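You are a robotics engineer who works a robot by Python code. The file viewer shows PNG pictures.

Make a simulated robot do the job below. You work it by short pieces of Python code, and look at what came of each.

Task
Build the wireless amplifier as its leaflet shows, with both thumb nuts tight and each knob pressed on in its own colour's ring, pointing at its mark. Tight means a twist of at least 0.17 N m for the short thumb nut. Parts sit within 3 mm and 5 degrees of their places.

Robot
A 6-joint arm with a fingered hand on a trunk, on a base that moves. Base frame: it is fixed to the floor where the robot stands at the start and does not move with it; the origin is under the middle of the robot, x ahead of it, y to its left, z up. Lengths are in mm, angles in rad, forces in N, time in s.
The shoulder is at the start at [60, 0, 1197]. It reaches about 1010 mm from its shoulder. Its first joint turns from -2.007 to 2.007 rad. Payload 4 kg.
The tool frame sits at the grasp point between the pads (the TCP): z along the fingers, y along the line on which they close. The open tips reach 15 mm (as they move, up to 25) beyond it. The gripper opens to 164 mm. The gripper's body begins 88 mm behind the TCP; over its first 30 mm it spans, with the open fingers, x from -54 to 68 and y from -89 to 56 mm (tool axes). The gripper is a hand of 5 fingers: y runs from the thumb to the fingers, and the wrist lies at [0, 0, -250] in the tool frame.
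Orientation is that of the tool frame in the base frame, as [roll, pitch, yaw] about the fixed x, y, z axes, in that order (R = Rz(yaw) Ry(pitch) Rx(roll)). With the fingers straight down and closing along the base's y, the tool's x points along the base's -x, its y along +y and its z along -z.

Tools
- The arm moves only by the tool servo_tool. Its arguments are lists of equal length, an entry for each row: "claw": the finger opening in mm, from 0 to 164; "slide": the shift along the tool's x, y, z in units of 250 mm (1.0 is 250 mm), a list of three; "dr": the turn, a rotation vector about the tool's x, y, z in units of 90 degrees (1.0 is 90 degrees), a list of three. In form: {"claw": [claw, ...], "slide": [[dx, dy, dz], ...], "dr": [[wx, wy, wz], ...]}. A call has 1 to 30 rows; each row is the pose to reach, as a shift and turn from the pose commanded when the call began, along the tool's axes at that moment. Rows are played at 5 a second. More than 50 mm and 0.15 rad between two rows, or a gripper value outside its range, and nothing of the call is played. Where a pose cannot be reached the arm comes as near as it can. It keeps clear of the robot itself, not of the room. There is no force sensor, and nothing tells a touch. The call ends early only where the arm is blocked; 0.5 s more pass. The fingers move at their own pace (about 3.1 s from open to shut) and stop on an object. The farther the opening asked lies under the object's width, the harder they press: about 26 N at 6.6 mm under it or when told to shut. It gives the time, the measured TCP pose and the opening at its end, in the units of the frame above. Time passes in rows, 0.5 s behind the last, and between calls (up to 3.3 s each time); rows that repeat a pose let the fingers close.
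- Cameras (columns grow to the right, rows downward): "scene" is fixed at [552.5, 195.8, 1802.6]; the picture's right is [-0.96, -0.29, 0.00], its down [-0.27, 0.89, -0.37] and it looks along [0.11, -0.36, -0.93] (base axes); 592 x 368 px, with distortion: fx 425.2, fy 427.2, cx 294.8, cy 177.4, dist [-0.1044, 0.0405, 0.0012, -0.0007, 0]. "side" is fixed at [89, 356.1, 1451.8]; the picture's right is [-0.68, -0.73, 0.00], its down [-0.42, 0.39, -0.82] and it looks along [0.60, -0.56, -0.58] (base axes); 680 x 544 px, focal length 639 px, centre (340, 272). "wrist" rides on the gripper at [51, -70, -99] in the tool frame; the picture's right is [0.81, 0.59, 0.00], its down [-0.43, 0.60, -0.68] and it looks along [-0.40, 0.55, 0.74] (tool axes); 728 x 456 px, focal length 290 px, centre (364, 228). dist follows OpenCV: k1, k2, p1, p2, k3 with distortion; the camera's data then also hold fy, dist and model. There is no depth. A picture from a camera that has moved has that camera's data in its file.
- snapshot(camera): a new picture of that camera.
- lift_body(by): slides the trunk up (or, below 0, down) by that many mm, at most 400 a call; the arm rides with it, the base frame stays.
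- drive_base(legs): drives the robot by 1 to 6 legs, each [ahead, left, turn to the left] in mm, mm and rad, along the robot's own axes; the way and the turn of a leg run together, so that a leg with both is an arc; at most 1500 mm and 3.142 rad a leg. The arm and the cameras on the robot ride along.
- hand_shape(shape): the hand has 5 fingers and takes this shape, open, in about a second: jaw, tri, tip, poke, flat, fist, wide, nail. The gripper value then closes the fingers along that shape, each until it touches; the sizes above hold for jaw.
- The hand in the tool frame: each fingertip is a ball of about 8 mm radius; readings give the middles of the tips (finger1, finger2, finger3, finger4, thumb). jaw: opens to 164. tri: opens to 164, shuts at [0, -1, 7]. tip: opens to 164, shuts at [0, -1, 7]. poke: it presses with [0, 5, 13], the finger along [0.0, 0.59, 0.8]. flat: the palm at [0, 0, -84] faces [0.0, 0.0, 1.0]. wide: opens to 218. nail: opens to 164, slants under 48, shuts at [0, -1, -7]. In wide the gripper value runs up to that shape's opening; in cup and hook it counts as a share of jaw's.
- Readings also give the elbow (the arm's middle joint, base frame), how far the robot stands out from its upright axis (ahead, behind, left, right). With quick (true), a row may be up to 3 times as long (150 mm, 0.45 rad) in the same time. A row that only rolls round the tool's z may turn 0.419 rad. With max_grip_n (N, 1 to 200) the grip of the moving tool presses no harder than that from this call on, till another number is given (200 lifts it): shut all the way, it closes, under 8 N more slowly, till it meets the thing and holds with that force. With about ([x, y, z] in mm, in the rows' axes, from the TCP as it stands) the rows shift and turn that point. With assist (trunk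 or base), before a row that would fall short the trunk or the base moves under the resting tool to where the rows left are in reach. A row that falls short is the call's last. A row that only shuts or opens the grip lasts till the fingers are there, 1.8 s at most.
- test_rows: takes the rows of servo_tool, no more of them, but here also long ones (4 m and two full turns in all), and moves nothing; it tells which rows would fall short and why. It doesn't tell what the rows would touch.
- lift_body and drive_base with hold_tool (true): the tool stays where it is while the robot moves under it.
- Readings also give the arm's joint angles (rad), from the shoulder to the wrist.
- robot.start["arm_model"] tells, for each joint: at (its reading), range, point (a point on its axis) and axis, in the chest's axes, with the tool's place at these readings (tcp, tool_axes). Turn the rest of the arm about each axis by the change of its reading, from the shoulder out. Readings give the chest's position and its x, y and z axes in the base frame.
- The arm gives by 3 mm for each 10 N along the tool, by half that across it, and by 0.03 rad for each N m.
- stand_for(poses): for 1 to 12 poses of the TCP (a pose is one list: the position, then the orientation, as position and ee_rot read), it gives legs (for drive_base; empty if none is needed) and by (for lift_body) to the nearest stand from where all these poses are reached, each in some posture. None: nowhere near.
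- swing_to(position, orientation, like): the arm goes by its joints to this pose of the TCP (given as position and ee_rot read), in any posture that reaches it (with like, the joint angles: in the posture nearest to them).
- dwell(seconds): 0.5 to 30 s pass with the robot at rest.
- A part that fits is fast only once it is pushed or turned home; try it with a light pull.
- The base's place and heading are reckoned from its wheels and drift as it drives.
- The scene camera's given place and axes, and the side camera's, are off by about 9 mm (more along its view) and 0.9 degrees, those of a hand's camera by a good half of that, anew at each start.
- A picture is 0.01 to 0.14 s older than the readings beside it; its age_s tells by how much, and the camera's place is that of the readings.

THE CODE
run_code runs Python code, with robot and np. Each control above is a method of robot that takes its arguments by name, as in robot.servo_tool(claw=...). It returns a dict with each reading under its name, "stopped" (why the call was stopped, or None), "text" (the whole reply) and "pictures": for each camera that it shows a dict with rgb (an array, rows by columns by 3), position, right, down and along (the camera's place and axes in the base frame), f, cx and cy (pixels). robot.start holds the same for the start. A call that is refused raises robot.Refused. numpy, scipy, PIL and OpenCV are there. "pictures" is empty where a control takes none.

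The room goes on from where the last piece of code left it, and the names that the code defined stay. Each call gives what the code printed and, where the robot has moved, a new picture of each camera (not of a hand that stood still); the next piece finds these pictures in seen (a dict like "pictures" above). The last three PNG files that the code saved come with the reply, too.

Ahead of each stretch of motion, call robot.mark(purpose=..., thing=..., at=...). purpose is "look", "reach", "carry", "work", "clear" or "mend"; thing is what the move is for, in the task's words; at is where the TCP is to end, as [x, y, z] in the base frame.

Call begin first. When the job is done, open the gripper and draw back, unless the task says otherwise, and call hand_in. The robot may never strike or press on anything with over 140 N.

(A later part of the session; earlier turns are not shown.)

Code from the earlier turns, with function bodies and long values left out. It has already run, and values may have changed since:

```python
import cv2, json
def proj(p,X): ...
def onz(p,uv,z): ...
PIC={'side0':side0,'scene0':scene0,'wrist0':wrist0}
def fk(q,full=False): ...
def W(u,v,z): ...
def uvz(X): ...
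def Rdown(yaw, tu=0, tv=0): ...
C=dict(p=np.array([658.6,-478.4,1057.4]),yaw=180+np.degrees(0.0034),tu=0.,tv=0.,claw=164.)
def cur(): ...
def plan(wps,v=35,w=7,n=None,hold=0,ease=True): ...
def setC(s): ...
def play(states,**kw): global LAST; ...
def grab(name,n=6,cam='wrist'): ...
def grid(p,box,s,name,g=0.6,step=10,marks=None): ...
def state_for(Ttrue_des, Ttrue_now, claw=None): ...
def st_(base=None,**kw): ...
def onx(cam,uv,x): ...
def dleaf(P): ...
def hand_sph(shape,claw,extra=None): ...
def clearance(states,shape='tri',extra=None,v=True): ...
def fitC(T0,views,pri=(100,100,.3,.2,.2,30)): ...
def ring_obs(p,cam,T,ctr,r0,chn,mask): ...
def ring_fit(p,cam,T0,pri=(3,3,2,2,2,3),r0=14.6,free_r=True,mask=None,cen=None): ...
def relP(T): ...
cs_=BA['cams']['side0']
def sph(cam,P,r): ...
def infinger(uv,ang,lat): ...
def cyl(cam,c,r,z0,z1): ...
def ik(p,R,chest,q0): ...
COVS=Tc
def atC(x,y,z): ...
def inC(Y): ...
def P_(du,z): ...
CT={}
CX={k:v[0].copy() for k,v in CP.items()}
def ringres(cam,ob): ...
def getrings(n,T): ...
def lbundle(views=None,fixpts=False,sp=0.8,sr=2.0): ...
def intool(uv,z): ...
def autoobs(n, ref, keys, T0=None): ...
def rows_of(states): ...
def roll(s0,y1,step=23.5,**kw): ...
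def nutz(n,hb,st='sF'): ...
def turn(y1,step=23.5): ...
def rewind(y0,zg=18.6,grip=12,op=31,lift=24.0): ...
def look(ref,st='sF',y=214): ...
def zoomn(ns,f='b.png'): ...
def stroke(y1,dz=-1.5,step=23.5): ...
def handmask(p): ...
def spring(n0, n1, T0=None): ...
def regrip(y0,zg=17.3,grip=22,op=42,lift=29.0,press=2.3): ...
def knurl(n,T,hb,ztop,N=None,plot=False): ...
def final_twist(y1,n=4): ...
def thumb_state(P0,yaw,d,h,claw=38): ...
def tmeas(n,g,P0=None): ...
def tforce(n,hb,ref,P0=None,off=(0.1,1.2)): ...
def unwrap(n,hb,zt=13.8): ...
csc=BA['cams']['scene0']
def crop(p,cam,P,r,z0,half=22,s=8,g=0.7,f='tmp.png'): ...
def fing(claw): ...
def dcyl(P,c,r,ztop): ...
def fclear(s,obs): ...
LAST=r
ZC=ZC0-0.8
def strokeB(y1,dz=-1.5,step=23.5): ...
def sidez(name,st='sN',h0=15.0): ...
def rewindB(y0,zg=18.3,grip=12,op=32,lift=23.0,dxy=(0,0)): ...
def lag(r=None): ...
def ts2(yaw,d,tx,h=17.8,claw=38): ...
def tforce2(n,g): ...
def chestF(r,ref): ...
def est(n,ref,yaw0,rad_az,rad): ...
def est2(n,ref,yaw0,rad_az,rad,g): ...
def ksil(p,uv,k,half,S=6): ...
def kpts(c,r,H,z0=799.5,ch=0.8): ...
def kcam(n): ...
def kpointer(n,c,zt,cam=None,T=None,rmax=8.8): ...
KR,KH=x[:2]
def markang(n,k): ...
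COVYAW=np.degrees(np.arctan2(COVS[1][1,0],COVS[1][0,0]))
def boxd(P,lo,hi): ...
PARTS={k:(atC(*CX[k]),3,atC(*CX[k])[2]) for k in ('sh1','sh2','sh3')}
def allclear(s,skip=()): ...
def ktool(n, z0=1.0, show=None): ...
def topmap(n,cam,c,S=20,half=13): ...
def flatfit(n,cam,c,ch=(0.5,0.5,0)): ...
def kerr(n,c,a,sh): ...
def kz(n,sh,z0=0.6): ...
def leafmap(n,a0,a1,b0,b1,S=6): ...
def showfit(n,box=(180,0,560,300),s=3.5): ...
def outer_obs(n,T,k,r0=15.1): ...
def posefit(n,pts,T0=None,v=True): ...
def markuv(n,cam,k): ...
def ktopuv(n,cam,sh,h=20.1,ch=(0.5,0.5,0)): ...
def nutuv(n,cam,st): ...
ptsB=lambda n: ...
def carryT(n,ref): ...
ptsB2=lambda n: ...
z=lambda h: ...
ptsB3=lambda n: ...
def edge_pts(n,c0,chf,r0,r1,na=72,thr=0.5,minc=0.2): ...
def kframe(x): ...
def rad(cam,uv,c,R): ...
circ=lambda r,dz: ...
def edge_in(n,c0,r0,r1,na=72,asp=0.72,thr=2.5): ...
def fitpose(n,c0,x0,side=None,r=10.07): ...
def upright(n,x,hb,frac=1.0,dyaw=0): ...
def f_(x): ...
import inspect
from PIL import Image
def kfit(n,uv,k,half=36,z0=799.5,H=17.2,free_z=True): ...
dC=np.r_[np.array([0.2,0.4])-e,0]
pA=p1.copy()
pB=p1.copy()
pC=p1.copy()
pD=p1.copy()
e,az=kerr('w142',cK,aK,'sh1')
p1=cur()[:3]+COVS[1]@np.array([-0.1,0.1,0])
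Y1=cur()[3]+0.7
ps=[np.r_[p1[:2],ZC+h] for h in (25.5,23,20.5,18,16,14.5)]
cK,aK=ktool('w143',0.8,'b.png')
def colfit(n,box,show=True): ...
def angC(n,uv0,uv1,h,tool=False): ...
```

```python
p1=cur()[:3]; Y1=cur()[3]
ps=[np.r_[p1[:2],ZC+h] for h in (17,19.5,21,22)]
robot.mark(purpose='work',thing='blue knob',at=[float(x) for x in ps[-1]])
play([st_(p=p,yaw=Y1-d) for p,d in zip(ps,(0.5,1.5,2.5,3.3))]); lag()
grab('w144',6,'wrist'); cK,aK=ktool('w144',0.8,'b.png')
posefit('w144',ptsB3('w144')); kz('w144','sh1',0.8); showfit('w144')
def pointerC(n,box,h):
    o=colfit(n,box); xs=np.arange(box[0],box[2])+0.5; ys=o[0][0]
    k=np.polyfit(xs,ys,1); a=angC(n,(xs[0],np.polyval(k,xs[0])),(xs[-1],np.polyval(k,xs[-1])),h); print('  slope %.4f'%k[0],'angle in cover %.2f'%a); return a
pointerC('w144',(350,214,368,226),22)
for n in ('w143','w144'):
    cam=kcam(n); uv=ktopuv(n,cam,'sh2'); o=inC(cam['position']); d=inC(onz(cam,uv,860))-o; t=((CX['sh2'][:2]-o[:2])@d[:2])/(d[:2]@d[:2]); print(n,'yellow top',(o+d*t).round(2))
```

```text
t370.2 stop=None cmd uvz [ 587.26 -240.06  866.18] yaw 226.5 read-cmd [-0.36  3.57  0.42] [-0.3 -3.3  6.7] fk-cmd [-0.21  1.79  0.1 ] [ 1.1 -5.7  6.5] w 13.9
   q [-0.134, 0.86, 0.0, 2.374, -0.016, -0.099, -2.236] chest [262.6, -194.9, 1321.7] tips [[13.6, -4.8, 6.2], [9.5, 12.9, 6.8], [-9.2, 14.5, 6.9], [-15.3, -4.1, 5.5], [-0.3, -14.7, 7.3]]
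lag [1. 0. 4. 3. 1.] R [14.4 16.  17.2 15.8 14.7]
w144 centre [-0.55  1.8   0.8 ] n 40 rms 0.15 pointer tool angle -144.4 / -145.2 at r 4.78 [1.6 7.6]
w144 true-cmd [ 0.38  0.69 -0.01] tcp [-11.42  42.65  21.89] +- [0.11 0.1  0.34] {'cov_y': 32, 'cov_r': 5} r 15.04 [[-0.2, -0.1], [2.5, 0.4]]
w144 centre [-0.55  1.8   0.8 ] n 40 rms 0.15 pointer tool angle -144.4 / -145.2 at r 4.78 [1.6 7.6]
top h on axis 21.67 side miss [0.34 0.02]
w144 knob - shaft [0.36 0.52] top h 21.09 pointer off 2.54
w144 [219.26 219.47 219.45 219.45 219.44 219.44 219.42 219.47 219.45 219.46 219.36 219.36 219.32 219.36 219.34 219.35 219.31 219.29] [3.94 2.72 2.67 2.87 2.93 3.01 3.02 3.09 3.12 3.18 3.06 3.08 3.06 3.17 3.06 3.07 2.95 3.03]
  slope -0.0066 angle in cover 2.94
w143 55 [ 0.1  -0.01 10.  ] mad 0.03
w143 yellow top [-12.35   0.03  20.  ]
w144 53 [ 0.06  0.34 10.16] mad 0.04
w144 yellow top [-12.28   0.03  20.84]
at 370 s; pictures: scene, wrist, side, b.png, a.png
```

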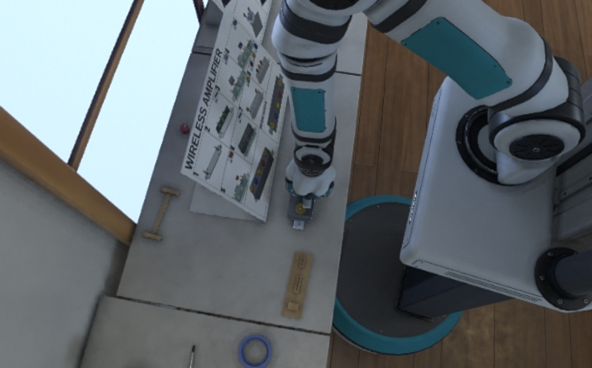

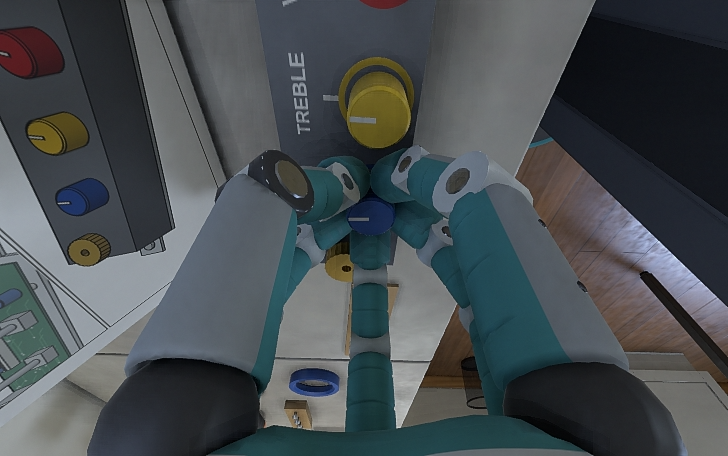

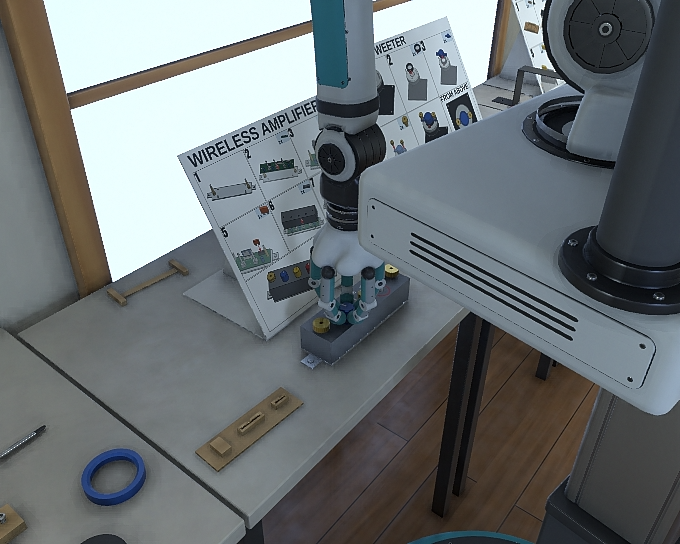

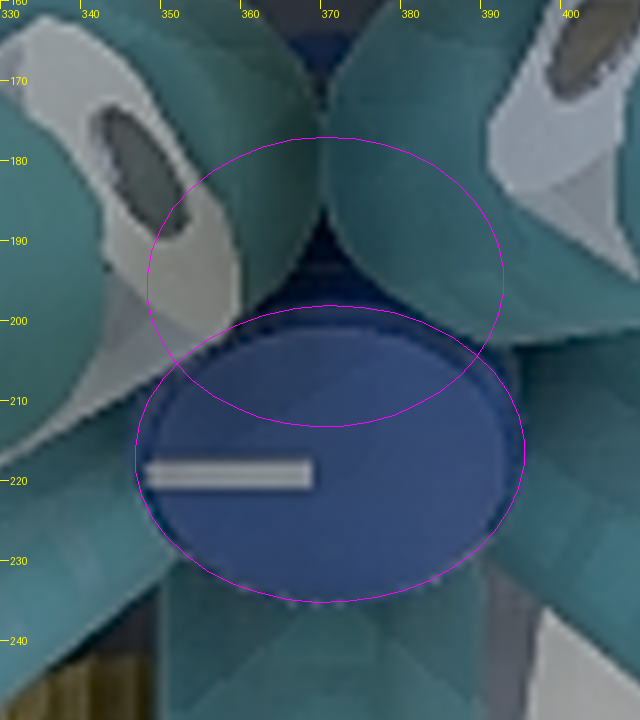

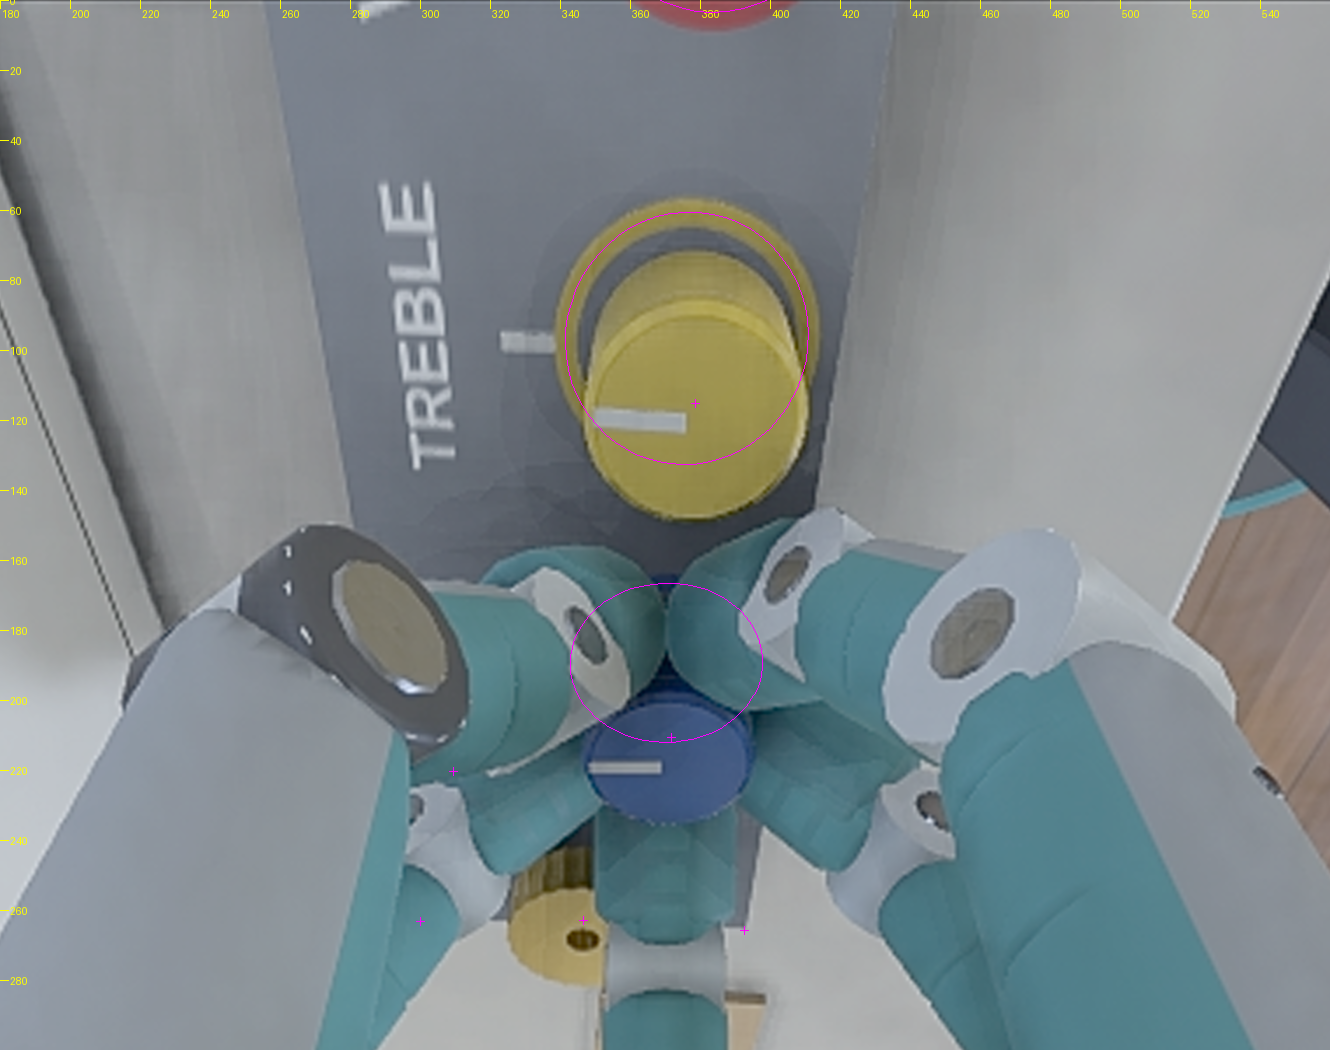

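```python
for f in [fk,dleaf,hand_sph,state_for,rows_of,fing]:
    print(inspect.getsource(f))
print(robot.start['arm_model'])
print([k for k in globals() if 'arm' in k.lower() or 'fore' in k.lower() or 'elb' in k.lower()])
print(LAST['elbow'],uvz(LAST['elbow']))
grab('c144',6,'scene'); 
Image.fromarray(np.clip(PIC['c144']['rgb'],0,255).astype(np.uint8)).crop((100,40,340,300)).resize((960,1040),Image.LANCZOS).save('a.png')
```

```text
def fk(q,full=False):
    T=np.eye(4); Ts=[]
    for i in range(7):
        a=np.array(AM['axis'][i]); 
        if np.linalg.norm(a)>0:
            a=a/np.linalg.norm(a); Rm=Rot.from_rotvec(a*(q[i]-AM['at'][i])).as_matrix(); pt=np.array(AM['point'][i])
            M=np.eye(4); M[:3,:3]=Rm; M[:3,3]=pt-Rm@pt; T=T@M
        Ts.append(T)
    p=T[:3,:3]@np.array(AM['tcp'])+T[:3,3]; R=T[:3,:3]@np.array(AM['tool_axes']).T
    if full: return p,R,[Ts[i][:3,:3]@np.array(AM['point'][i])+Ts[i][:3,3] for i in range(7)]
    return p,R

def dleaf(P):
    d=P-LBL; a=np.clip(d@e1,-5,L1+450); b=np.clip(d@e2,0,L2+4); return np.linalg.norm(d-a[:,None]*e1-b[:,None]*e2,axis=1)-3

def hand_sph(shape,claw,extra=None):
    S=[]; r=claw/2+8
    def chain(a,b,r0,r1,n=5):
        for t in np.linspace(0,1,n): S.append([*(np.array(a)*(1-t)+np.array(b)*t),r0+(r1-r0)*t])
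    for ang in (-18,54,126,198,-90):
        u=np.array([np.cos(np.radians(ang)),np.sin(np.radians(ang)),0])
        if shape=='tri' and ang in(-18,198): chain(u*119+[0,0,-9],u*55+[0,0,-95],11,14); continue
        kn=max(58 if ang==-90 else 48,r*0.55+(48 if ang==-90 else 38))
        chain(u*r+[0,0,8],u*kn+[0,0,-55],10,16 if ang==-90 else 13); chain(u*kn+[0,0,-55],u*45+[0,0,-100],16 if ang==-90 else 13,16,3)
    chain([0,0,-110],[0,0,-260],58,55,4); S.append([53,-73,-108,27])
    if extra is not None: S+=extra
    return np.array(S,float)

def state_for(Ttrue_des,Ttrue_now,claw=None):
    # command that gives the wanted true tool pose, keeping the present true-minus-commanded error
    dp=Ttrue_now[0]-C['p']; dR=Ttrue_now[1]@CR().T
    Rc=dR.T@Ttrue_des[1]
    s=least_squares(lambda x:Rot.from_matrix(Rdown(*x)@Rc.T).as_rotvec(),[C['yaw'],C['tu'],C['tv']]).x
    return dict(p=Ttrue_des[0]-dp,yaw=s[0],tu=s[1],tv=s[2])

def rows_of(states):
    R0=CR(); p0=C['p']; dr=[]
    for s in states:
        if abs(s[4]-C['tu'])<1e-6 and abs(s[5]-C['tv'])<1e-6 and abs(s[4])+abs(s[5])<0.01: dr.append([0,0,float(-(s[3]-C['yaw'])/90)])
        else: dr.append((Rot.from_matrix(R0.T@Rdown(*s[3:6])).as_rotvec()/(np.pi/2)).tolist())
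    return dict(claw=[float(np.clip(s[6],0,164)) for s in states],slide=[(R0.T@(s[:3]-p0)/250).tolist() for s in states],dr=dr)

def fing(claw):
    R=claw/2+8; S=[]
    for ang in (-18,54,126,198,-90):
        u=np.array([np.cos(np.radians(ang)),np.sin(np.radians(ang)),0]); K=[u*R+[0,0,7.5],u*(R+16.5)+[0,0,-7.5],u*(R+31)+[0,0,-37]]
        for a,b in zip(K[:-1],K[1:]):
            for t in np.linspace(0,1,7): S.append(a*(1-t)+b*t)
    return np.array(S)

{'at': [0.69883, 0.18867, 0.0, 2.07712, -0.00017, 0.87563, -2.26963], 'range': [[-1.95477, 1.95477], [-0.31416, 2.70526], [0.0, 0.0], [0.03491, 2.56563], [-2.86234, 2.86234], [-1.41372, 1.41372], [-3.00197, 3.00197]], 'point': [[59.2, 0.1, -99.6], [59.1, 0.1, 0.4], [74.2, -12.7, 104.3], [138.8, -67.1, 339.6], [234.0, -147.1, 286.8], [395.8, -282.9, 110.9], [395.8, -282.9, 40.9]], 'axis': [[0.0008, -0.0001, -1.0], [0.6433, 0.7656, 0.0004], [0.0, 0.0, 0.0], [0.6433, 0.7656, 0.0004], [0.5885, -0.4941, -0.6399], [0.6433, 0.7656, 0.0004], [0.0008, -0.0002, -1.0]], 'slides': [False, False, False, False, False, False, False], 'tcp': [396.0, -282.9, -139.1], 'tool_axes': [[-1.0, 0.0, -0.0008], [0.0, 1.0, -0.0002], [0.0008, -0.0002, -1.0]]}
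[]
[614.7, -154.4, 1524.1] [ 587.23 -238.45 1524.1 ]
at 370 s; pictures: a.png
```

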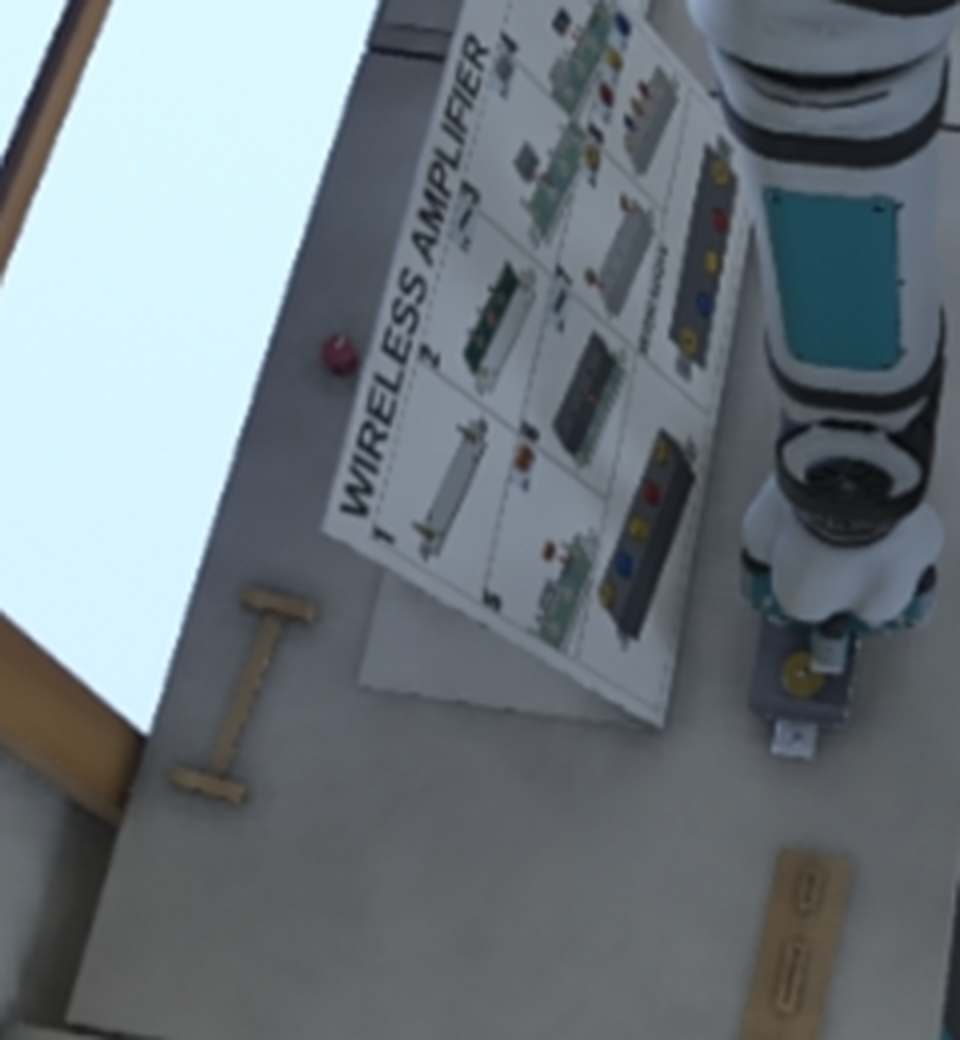

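```python
grab('s144',4,'side')
def onu(cam,uv,u):
    a=uvz(onz(cam,np.array(uv,float),0)); o=uvz(cam['position']); t=(u-o[0])/(a[0]-o[0]); return o+(a-o)*t
Image.fromarray(np.clip(PIC['s144']['rgb'],0,255).astype(np.uint8)).crop((0,0,480,340)).resize((1440,1020),Image.LANCZOS).save('a.png')
for uv in ((72,97),(74,106),(250,55),(250,62),(352,20),(362,20),(105,285),(60,297)):
    print(uv,[onu(cs_,uv,u).round(0) for u in (1001,1018)])
grid(PIC['c144'],(170,114,200,144),26,'b.png',g=0.7)
print(uvz(onz(csc,np.array([185.0,128.8]),808)))
```

```text
(72, 97) [array([1001., -114., 1119.]), array([1018., -123., 1112.])]
(74, 106) [array([1001., -114., 1105.]), array([1018., -122., 1099.])]
(250, 55) [array([1001., -469., 1099.]), array([1018., -484., 1092.])]
(250, 62) [array([1001., -467., 1087.]), array([1018., -483., 1080.])]
(352, 20) [array([1001., -767., 1105.]), array([1018., -789., 1098.])]
(362, 20) [array([1001., -802., 1098.]), array([1018., -824., 1091.])]
(105, 285) [array([1001.,  -91.,  794.]), array([1018., -100.,  781.])]
(60, 297) [array([1001.,  -12.,  814.]), array([1018.,  -19.,  802.])]
[ 939.53 -373.25  808.  ]
at 370 s; pictures: a.png, b.png
```

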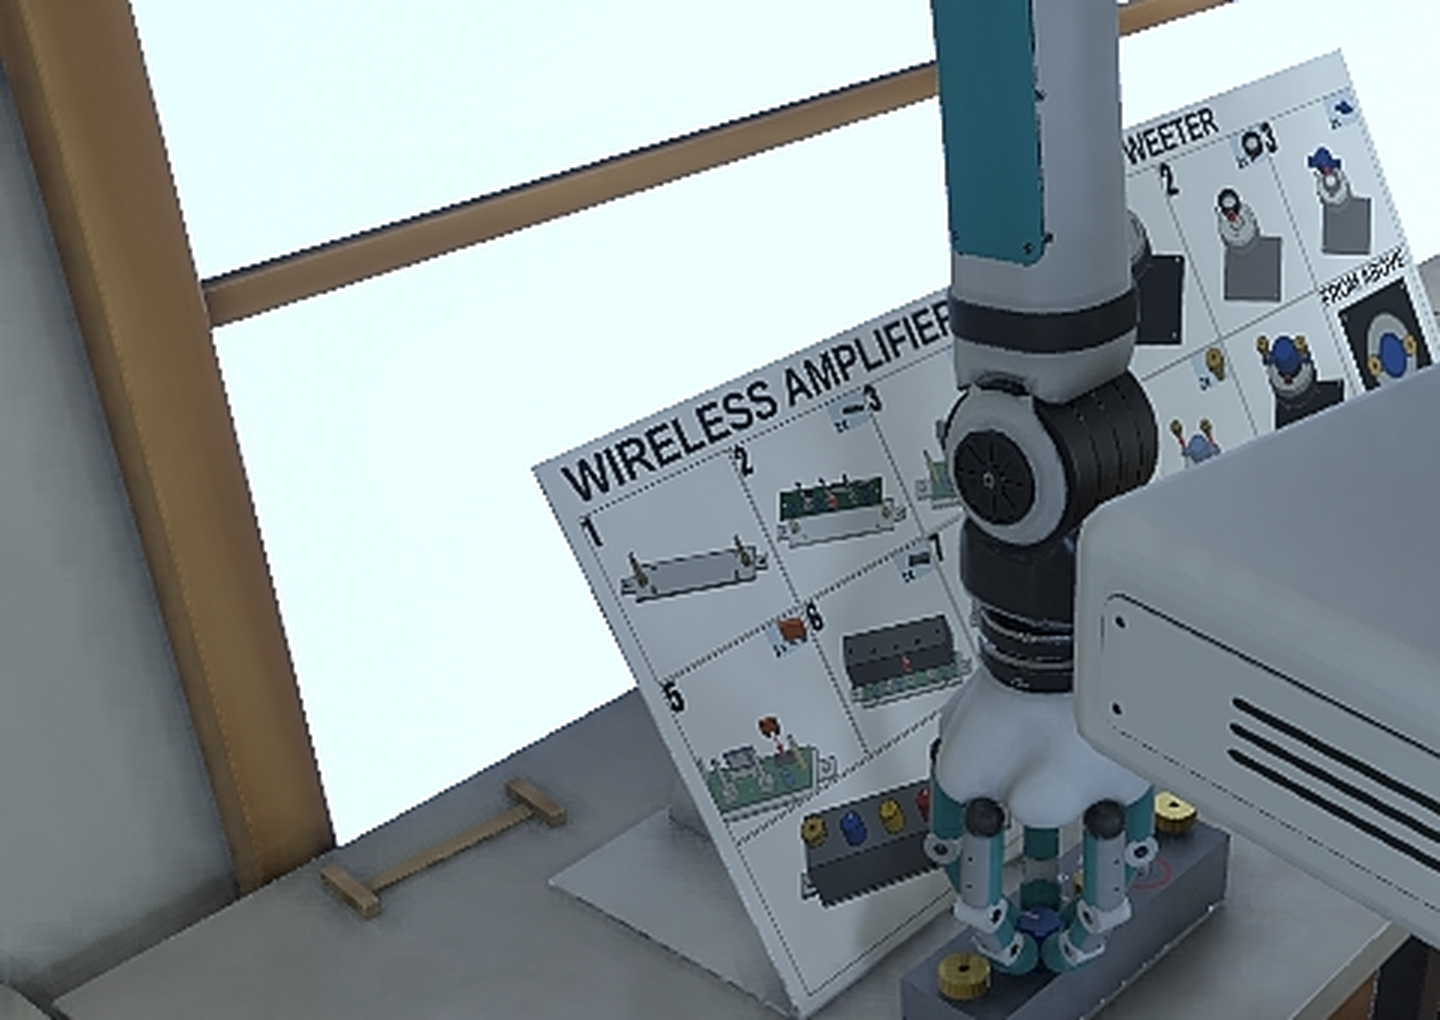

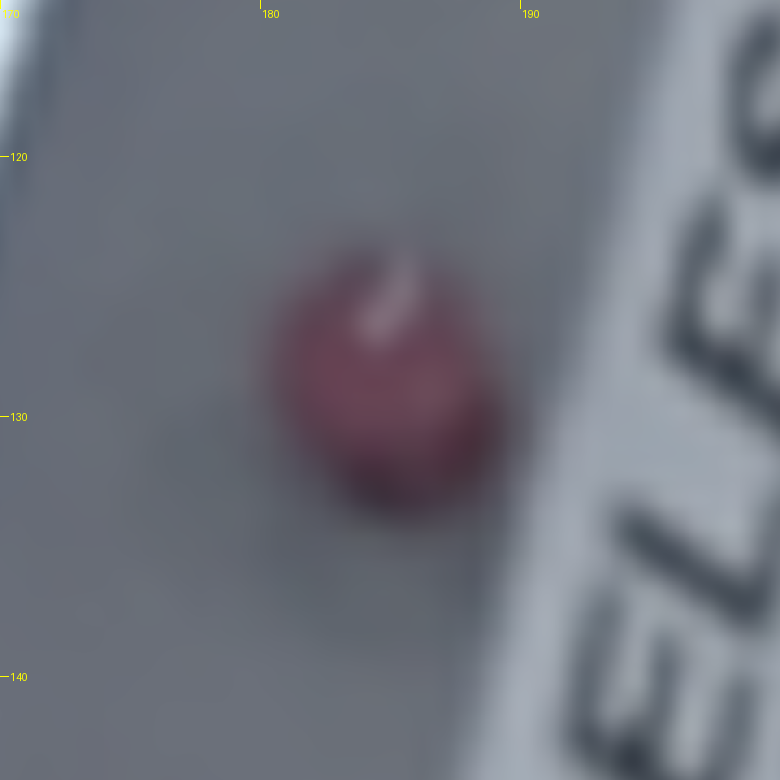

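```python
def armcheck(states,v=True,extra=None):
    ch=np.array(LAST['chest position']); Cx=np.array(LAST['chest axes']).T; q=LAST['joint angles']; x=[q[0],q[1],q[3],0,q[5],q[6]]
    prev=cur(); worst=[1e9]*3
    for s in states:
        m=[1e9]*3
        for t in (0.5,1):
            z=prev+(s-prev)*t; R=Rdown(*z[3:6]); x[5]-=np.radians(z[3]-prev[3])*0; x=ik(z[:3],R,ch,x)
            _,_,J=fk([x[0],x[1],0,x[2],x[3],x[4],x[5]],True); J=[ch+Cx@j for j in J]
            ax=np.cross(J[4]-J[5],[0,0,1.0]); az_=np.array([-np.sin(-x[0]),np.cos(-x[0]),0])
            A=[np.r_[J[5]+(J[4]-J[5])*k,48] for k in np.linspace(0,1,9)]+[np.r_[J[4]+(J[3]-J[4])*k,55] for k in (0.5,1)]+[np.r_[J[5]+az_*k,42] for k in (-25,25)]
            A=np.array(A); S=hand_sph('jaw',z[6],extra); H=np.c_[z[:3]+S[:,:3]@R.T,S[:,3]]
            AH=np.vstack([A,H]); uu=np.array([uvz(p) for p in AH[:,:3]])
            win=np.where((uu[:,1]>-108-AH[:,3])&(uu[:,1]<-12+AH[:,3]),1001,np.where(np.abs(uu[:,2]-1103)<20+AH[:,3],1003,1018))-uu[:,0]-AH[:,3]
            m=np.minimum(m,[(dleaf(A[:,:3])-A[:,3]).min(),(dleaf(H[:,:3])-H[:,3]).min(),win.min()])
        if v: print(uvz(s[:3]).round(0),s[3:].round(0),'arm/hand/window',m.round(0),'q',np.round(x,2))
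        worst=np.minimum(worst,m); prev=s
    return worst
KRD=W(939.5,-372.5,816.7)
for s in [st_(p=W(939.5,-372.5,z),yaw=88.8,claw=36) for z in (1100,1000,900,860,818)]:
    C_save=dict(C); setC(s); armcheck([s]); C.update(C_save)
print(cur())
```

```text
[ 940. -373. 1100.] [89. -0. -0. 36.] arm/hand/window [250.  65.  17.] q [ 0.07  0.86  1.24  0.    1.04 -0.05]
[ 940. -373. 1000.] [89. -0. -0. 36.] arm/hand/window [159.  24.   5.] q [ 0.07  1.02  1.22  0.    0.9  -0.05]
[ 940. -373.  900.] [89. -0. -0. 36.] arm/hand/window [81. 35.  6.] q [ 0.07  1.23  1.12  0.    0.8  -0.05]
[ 940. -373.  860.] [89. -0. -0. 36.] arm/hand/window [53. 44.  7.] q [ 0.07  1.32  1.05  0.    0.77 -0.05]
[ 940. -373.  818.] [89. -0. -0. 36.] arm/hand/window [25. 45.  7.] q [ 0.07  1.43  0.95  0.    0.76 -0.05]
[ 614.96 -155.99  866.18  226.52   -0.     -0.      8.  ]
at 370 s; pictures: none, as the robot has not moved
```

```python
p1=cur()[:3]; Y1=cur()[3]
P=lambda h:np.r_[p1[:2],ZC+h]
robot.mark(purpose='work',thing='blue knob',at=[float(x) for x in P(17.5)])
play([st_(p=P(20),yaw=Y1+1),st_(p=P(18),yaw=Y1+1.5),st_(p=P(17),yaw=Y1+1.5),st_(p=P(18.5),yaw=Y1+1.5),st_(p=P(20.2),yaw=Y1+1.5)]); lag()
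PARTS['sh1']=(PARTS['sh1'][0],11,PARTS['sh2'][2])
up=P(52)+(W(2,8,0)-W(0,0,0))
st=[st_(claw=29),st_(claw=29),st_(p=P(25),claw=29),st_(p=P(33),claw=30),st_(p=P(43)+(W(0.5,2,0)-W(0,0,0)),claw=33),st_(p=up,claw=36)]
print([allclear(s,skip=('sh1',)) for s in st])
robot.mark(purpose='clear',thing='blue knob',at=[float(x) for x in up])
play(st)
grab('w145',8,'wrist'); grab('s145',6,'side')
posefit('w145',ptsB2('w145')); showfit('w145')
```

```text
t371.4 stop=None cmd uvz [ 587.26 -240.06  864.38] yaw 228.0 read-cmd [-0.47  2.08  0.52] [ 0.4 -2.5 -1.5] fk-cmd [-0.97  1.74 -0.2 ] [-0.2 -3.1  0.3] w 14.0
   q [-0.134, 0.867, 0.0, 2.37, -0.007, -0.099, -2.265] chest [262.3, -194.7, 1321.6] tips [[14.2, -4.8, 6.7], [9.3, 12.9, 5.5], [-9.2, 14.5, 6.9], [-14.1, -6.0, 6.0], [-0.3, -14.7, 7.3]]
lag [ 1. -0.  4. -5.  1.] R [15.  15.9 17.2 15.3 14.7]
[('sN', 0.8), ('sN', 0.8), ('sh2', 2.9), ('sh2', 5.6), ('sh2', 11.8), ('sh2', 21.2)]
t373.9 stop=None cmd uvz [ 589.26 -232.06  896.18] yaw 228.0 read-cmd [-0.34  1.35  0.02] [-1.  -2.6  5.5] fk-cmd [-1.54  1.57 -1.19] [-1.2 -2.1  7.4] w 36.4
   q [-0.161, 0.761, 0.0, 2.416, 0.005, -0.038, -2.257] chest [262.4, -194.7, 1321.7] tips [[24.7, -8.4, 7.4], [15.3, 21.5, 6.8], [-14.9, 21.2, 6.6], [-25.0, -7.8, 7.5], [0.2, -25.9, 6.2]]
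w145 34 [-0.24 -0.03 10.25] mad 0.16
w145 38 [-0.41  0.26  9.98] mad 0.06
w145 47 [-0.18  0.15 10.01] mad 0.06
w145 true-cmd [ 0.25  0.51 -0.26] tcp [-9.46 50.44 51.65] +- [0.13 0.13 0.3 ] {'cov_b': 22, 'cov_y': 34} r 15.06 [[-0.3, -0.5], [-0.3, -0.2]]
at 374 s; pictures: scene, wrist, side, a.png
```

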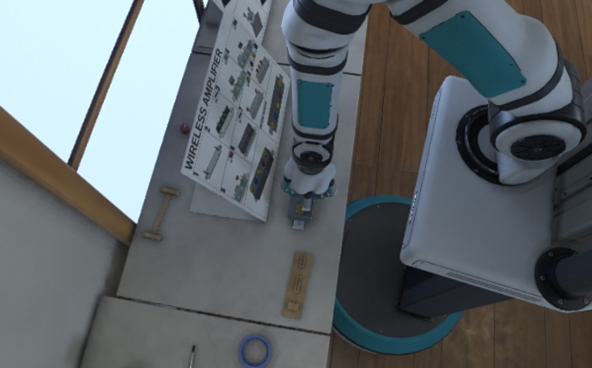

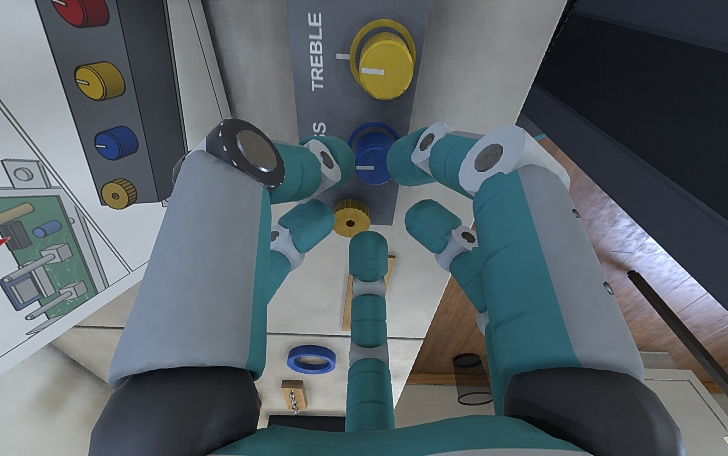

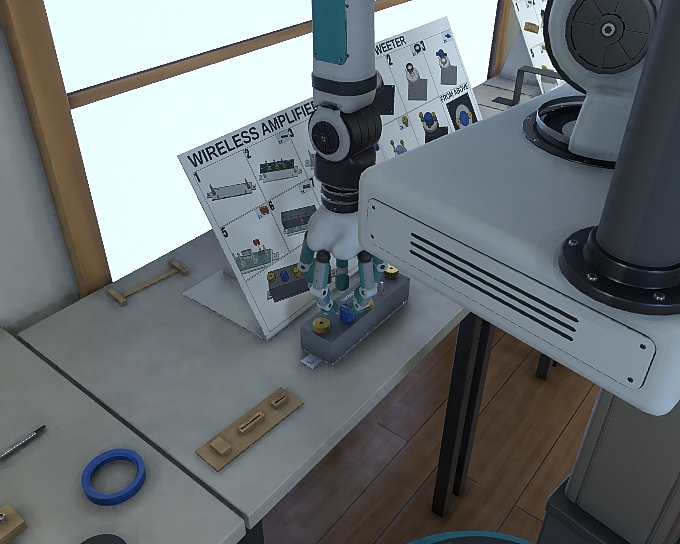

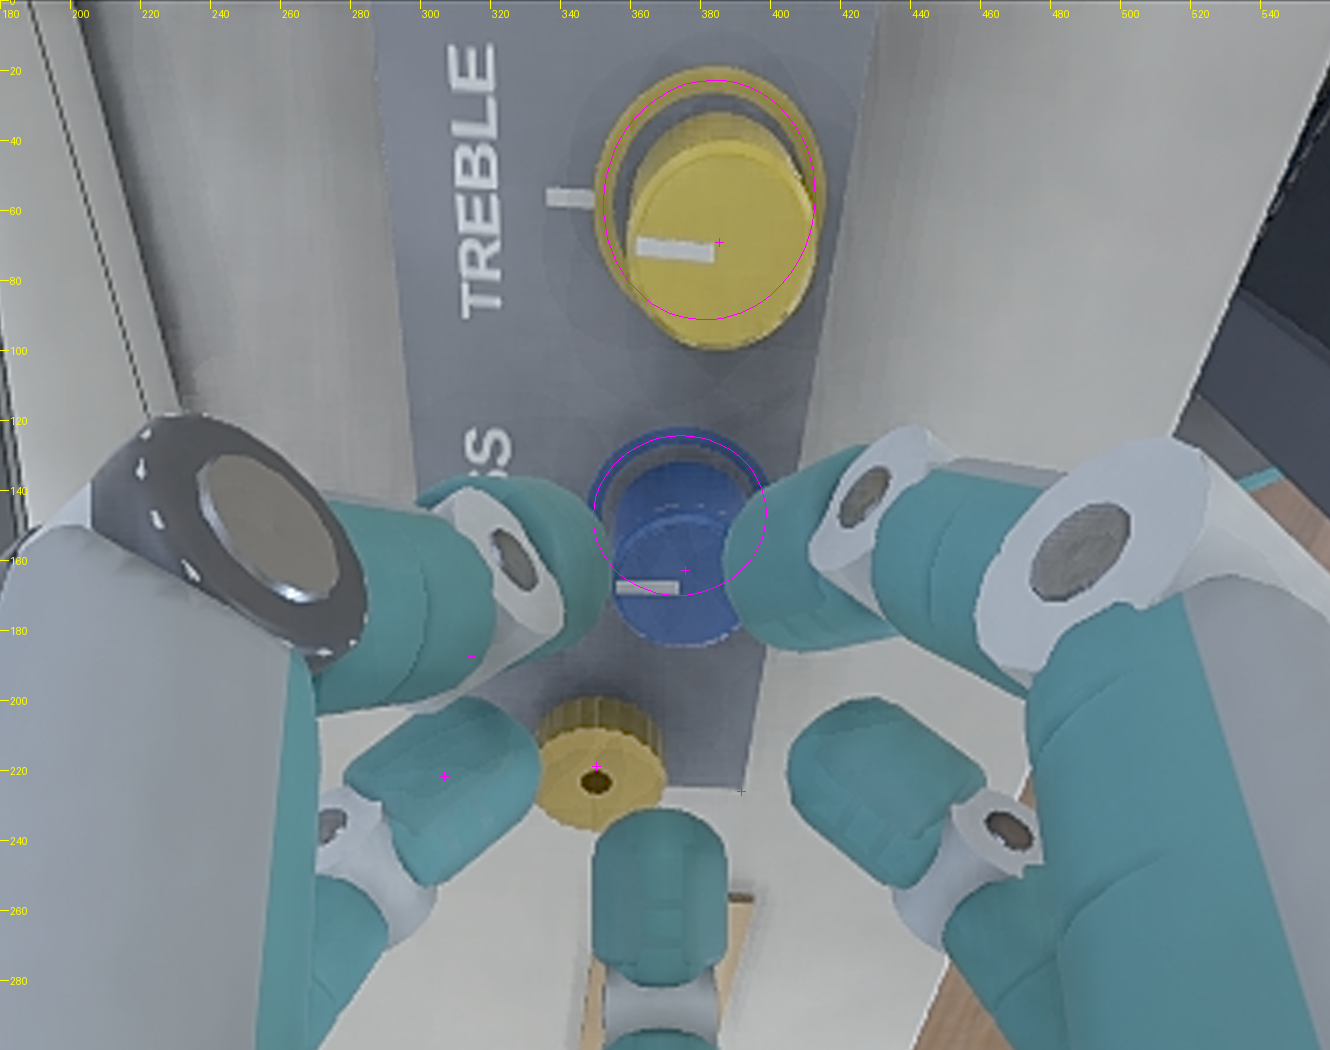

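```python
n='w145'
pointerC(n,(358,162,373,174),20.0); pointerC(n,(364,64,382,79),20.0); pointerC(n,(337,50,348,63),0.0)
print(PIC[n]['rgb'][163:173,354:376,0].round(0).astype(int))
for sh in ('sh1','sh2'):
    c_=atC(*CX[sh][:2],20.0); a=kpointer(n,c_,c_[2]); print(sh,np.array(a[:2])-COVYAW,a[2])
cam=kcam(n); xs=np.arange(-25,25,0.05); ys=np.arange(-20,65,0.05); X,Y=np.meshgrid(xs,ys)
Pw=COVS[0]+np.c_[X.ravel()-12.4,Y.ravel(),np.full(X.size,20.0)]@COVS[1].T; uv=proj(cam,Pw).reshape(*X.shape,2).astype(np.float32)-0.5
t=cv2.remap(PIC[n]['rgb'].astype(np.float32),uv[...,0],uv[...,1],cv2.INTER_CUBIC); t=(255*(np.clip(t,0,255)/255)**0.7).astype(np.uint8).copy()
for y in (0,43.9):
    cv2.circle(t,(500,int((y+20)*20)),int(KR*20),(255,0,255),1); cv2.line(t,(500,int((y+20)*20)),(900,int((y+20)*20)),(255,0,255),1)
Image.fromarray(t[::-1]).rotate(90,expand=True).save('a.png')
wps=[dict(p=W(596,-195,905),yaw=218),dict(p=W(622,-105,905),yaw=185),dict(p=W(700,-52,900),yaw=140),dict(p=W(810,-52,895),yaw=100),dict(p=W(895,-85,890),yaw=88.8),dict(p=W(922,-180,887)),dict(p=W(928,-290,880)),dict(p=W(936,-360,858),claw=40),dict(p=W(939.5,-374,840),claw=40)]
st=plan(wps,v=40,w=16); print(len(st)); armcheck(st)
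print(robot.test_rows(**rows_of(st[:30]))['text'][:200])
```

```text
w145 [167.74 167.79 167.85 167.97 167.87 167.96 168.04 167.97 167.92 167.89 167.88 167.87 167.84 167.86 167.91] [2.82 2.94 3.07 2.93 2.9  2.99 3.16 3.01 3.08 3.09 3.13 3.12 3.26 3.17 2.98]
  slope 0.0033 angle in cover 3.53
w145 [70.77 71.13 70.84 71.39 70.95 71.5  71.29 71.35 70.88 71.5  71.19 71.13 71.59 71.32 72.05 71.99 72.05 72.13] [2.63 1.73 1.93 1.22 2.13 1.8  1.6  1.53 2.   1.83 2.33 2.33 1.87 2.03 1.33 1.43 1.65 1.67]
  slope 0.0642 angle in cover 0.34
w145 [56.25 56.32 56.27 56.49 56.44 56.62 56.58 56.55 56.53 56.62 56.89] [4.51 4.32 4.76 4.45 4.45 4.21 4.08 4.08 4.11 4.31 4.19]
  slope 0.0496 angle in cover 1.15
[[ 45  19  16  28  26  25  25  25  26  23  22  25  27  28  27  28  27  27  27  27  29  24]
 [ 47  19  15  28  26  25  24  24  26  22  25  24  24  28  27  26  27  27  27  28  25  25]
 [ 47  14  19  25  25  24  24  21  22  25  22  23  23  23  26  25  25  25  25  27  23  25]
 [ 48  18 109 112 114 114 115  94  96 101 103 103 107 108 110 110 112 111  98  97  23  26]
 [ 51  14  92  95  92  91  91 100 101  94  94  93  94  95  95  98  98  98  95 125  23  24]
 [ 48  18  97  99  97  98  98  97 103 101  99  99  99 101 101 100 105 100  99 106  20  25]
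 [ 38  20  59  62  62  63  67  66  66  65  83  81  81  82  82  81  82  83  81  99  23  26]
 [ 38  27  14  24  25  24  24  24  24  25  25  22  22  24  25  23  25  26  22  26  24  27]
 [ 39  32  20  22  29  28  28  29  27  29  29  27  29  27  27  28  24  27  26  26  26  27]
 [ 40  39  28  21  30  28  28  29  28  29  29  28  29  29  28  28  26  27  26  26  26  27]]
sh1 [2.37 8.6 ] 4.771343001009891
sh2 [-1.51  1.89] 4.804015986219932
21
[ 591. -219.  900.] [225.  -0.  -0.  36.] arm/hand/window [199.  87. 355.] q [-0.2   0.74  2.41 -0.08 -0.02 -2.07]
[ 596. -194.  905.] [218.  -0.  -0.  36.] arm/hand/window [196.  83. 350.] q [-0.28  0.73  2.4   0.11  0.01 -2.06]
[ 606. -153.  905.] [205.  -0.  -0.  36.] arm/hand/window [187.  74. 337.] q [-0.4   0.74  2.35  0.02  0.05 -1.62]
[ 618. -115.  905.] [190.  -0.  -0.  36.] arm/hand/window [176.  70. 325.] q [-0.49  0.75  2.29  0.01  0.1  -1.26]
[634. -88. 905.] [175.  -0.  -0.  36.] arm/hand/window [164.  70. 309.] q [-0.55  0.77  2.22  0.01  0.15 -0.94]
[662. -66. 903.] [159.  -0.  -0.  36.] arm/hand/window [145.  62. 279.] q [-0.57  0.8   2.12  0.    0.22 -0.63]
[694. -53. 900.] [143.  -0.  -0.  36.] arm/hand/window [123.  51. 242.] q [-0.57  0.85  2.01  0.    0.29 -0.36]
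[729. -49. 899.] [127.  -0.  -0.  36.] arm/hand/window [100.  41. 207.] q [-0.54  0.89  1.89  0.    0.36 -0.1 ]
[770. -49. 897.] [111.  -0.  -0.  36.] arm/hand/window [ 78.  36. 169.] q [-0.51  0.94  1.76  0.    0.44  0.15]
[811. -52. 895.] [100.  -0.  -0.  36.] arm/hand/window [ 64.  37. 132.] q [-0.48  1.01  1.62  0.    0.51  0.31]
[853. -63. 893.] [93. -0. -0. 36.] arm/hand/window [59. 32. 90.] q [-0.44  1.07  1.47  0.    0.6   0.39]
[889. -80. 890.] [89. -0. -0. 36.] arm/hand/window [59. 30. 53.] q [-0.39  1.14  1.33  0.    0.67  0.41]
[ 907. -105.  889.] [89. -0. -0. 36.] arm/hand/window [64. 31. 34.] q [-0.35  1.17  1.27  0.    0.7   0.37]
[ 917. -147.  888.] [89. -0. -0. 36.] arm/hand/window [61. 28. 26.] q [-0.28  1.18  1.26  0.    0.7   0.3 ]
[ 923. -189.  887.] [89. -0. -0. 36.] arm/hand/window [63. 32. 23.] q [-0.21  1.18  1.25  0.    0.71  0.24]
[ 925. -229.  885.] [89. -0. -0. 36.] arm/hand/window [64. 34. 21.] q [-0.15  1.19  1.24  0.    0.71  0.17]
[ 927. -268.  882.] [89. -0. -0. 36.] arm/hand/window [63. 35. 19.] q [-0.09  1.2   1.23  0.    0.71  0.11]
[ 930. -308.  877.] [89. -0. -0. 37.] arm/hand/window [61. 38. 16.] q [-0.03  1.23  1.19  0.    0.72  0.05]
[ 934. -347.  865.] [89. -0. -0. 39.] arm/hand/window [54. 38. 13.] q [ 0.03  1.28  1.12  0.    0.74 -0.01]
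[ 937. -367.  852.] [89. -0. -0. 40.] arm/hand/window [47. 40. 10.] q [ 0.06  1.33  1.05  0.    0.76 -0.04]
[ 940. -374.  840.] [89. -0. -0. 40.] arm/hand/window [41. 43.  7.] q [ 0.07  1.37  1.    0.    0.77 -0.05]
every row is in reach
fingertips at the last pose, as now bent (base frame): [[975.0, -211.0, 836.0], [1003.0, -222.0, 836.0], [1003.0, -252.0, 837.0], [974.0, -261.0, 835.0], [956.0, -236.0, 836.0]]
at 374 s; pictures: scene, wrist, side, a.png
```

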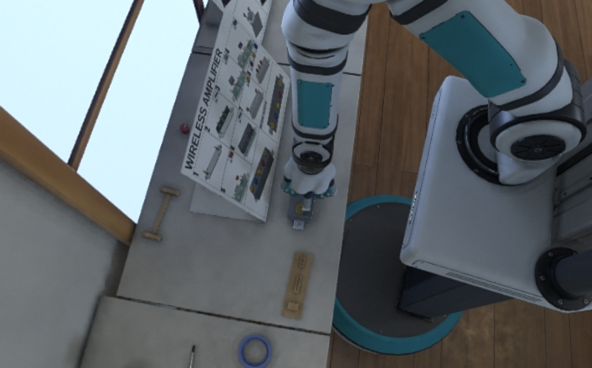

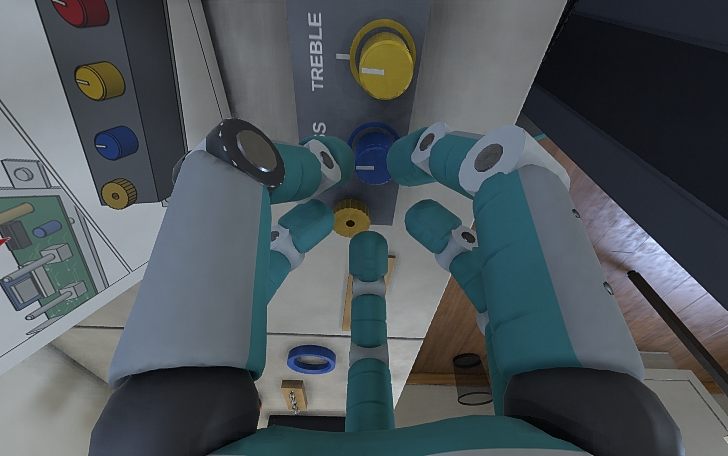

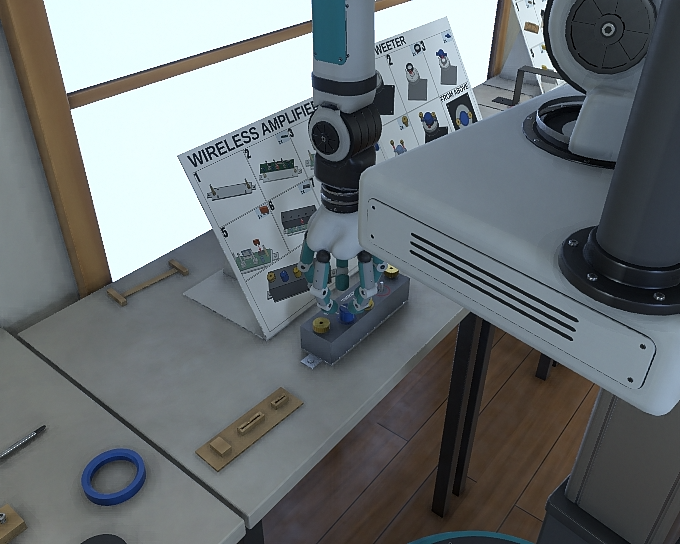

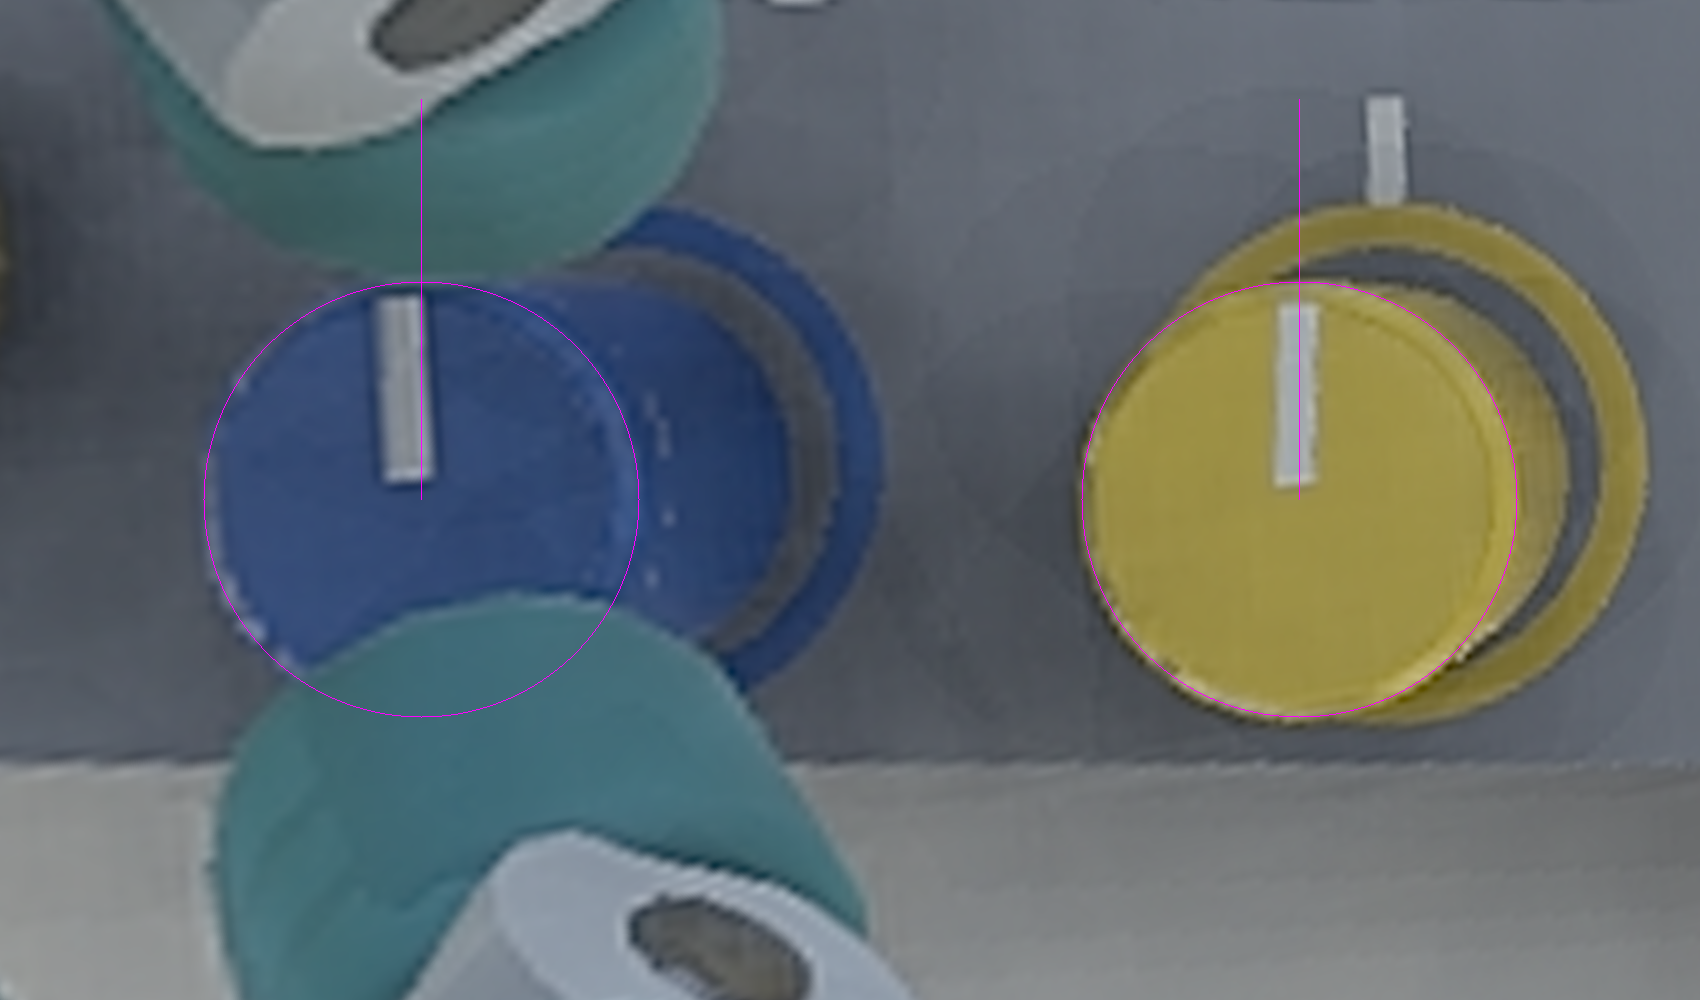

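```python
wps=[dict(p=W(596,-195,905),yaw=218),dict(p=W(622,-105,905),yaw=185),dict(p=W(700,-52,900),yaw=140),dict(p=W(810,-52,895),yaw=100),dict(p=W(895,-85,890),yaw=88.8),dict(p=W(922,-180,887)),dict(p=W(927,-295,878),claw=40)]
st=plan(wps,v=40,w=16); print(len(st), armcheck(st,v=False))
robot.mark(purpose='reach',thing='red knob',at=[float(x) for x in W(939.5,-373,818)])
play(st)
grab('w146',6,'wrist'); print(proj(kcam('w146'),KRD))
Image.fromarray((255*(np.clip(PIC['w146']['rgb'],0,255)/255)**0.7).astype(np.uint8)).resize((1456,912),Image.LANCZOS).save('a.png')
```

```text
19 [58.58 28.88 17.91]
Traceback (most recent call last):
  File "code270", line 4, in <module>
    play(st)
    ~~~~^^^^
  File "code11", line 47, in play
    st=states[i:i+30]; r=robot.servo_tool(**rows_of(st),**kw); setC(st[-1]); LAST=r
                         ~~~~~~~~~~~~~~~~^^^^^^^^^^^^^^^^^^^^
Refused: row 3 steps farther than a row can; nothing moved
at 374 s; pictures: scene, wrist, side
```

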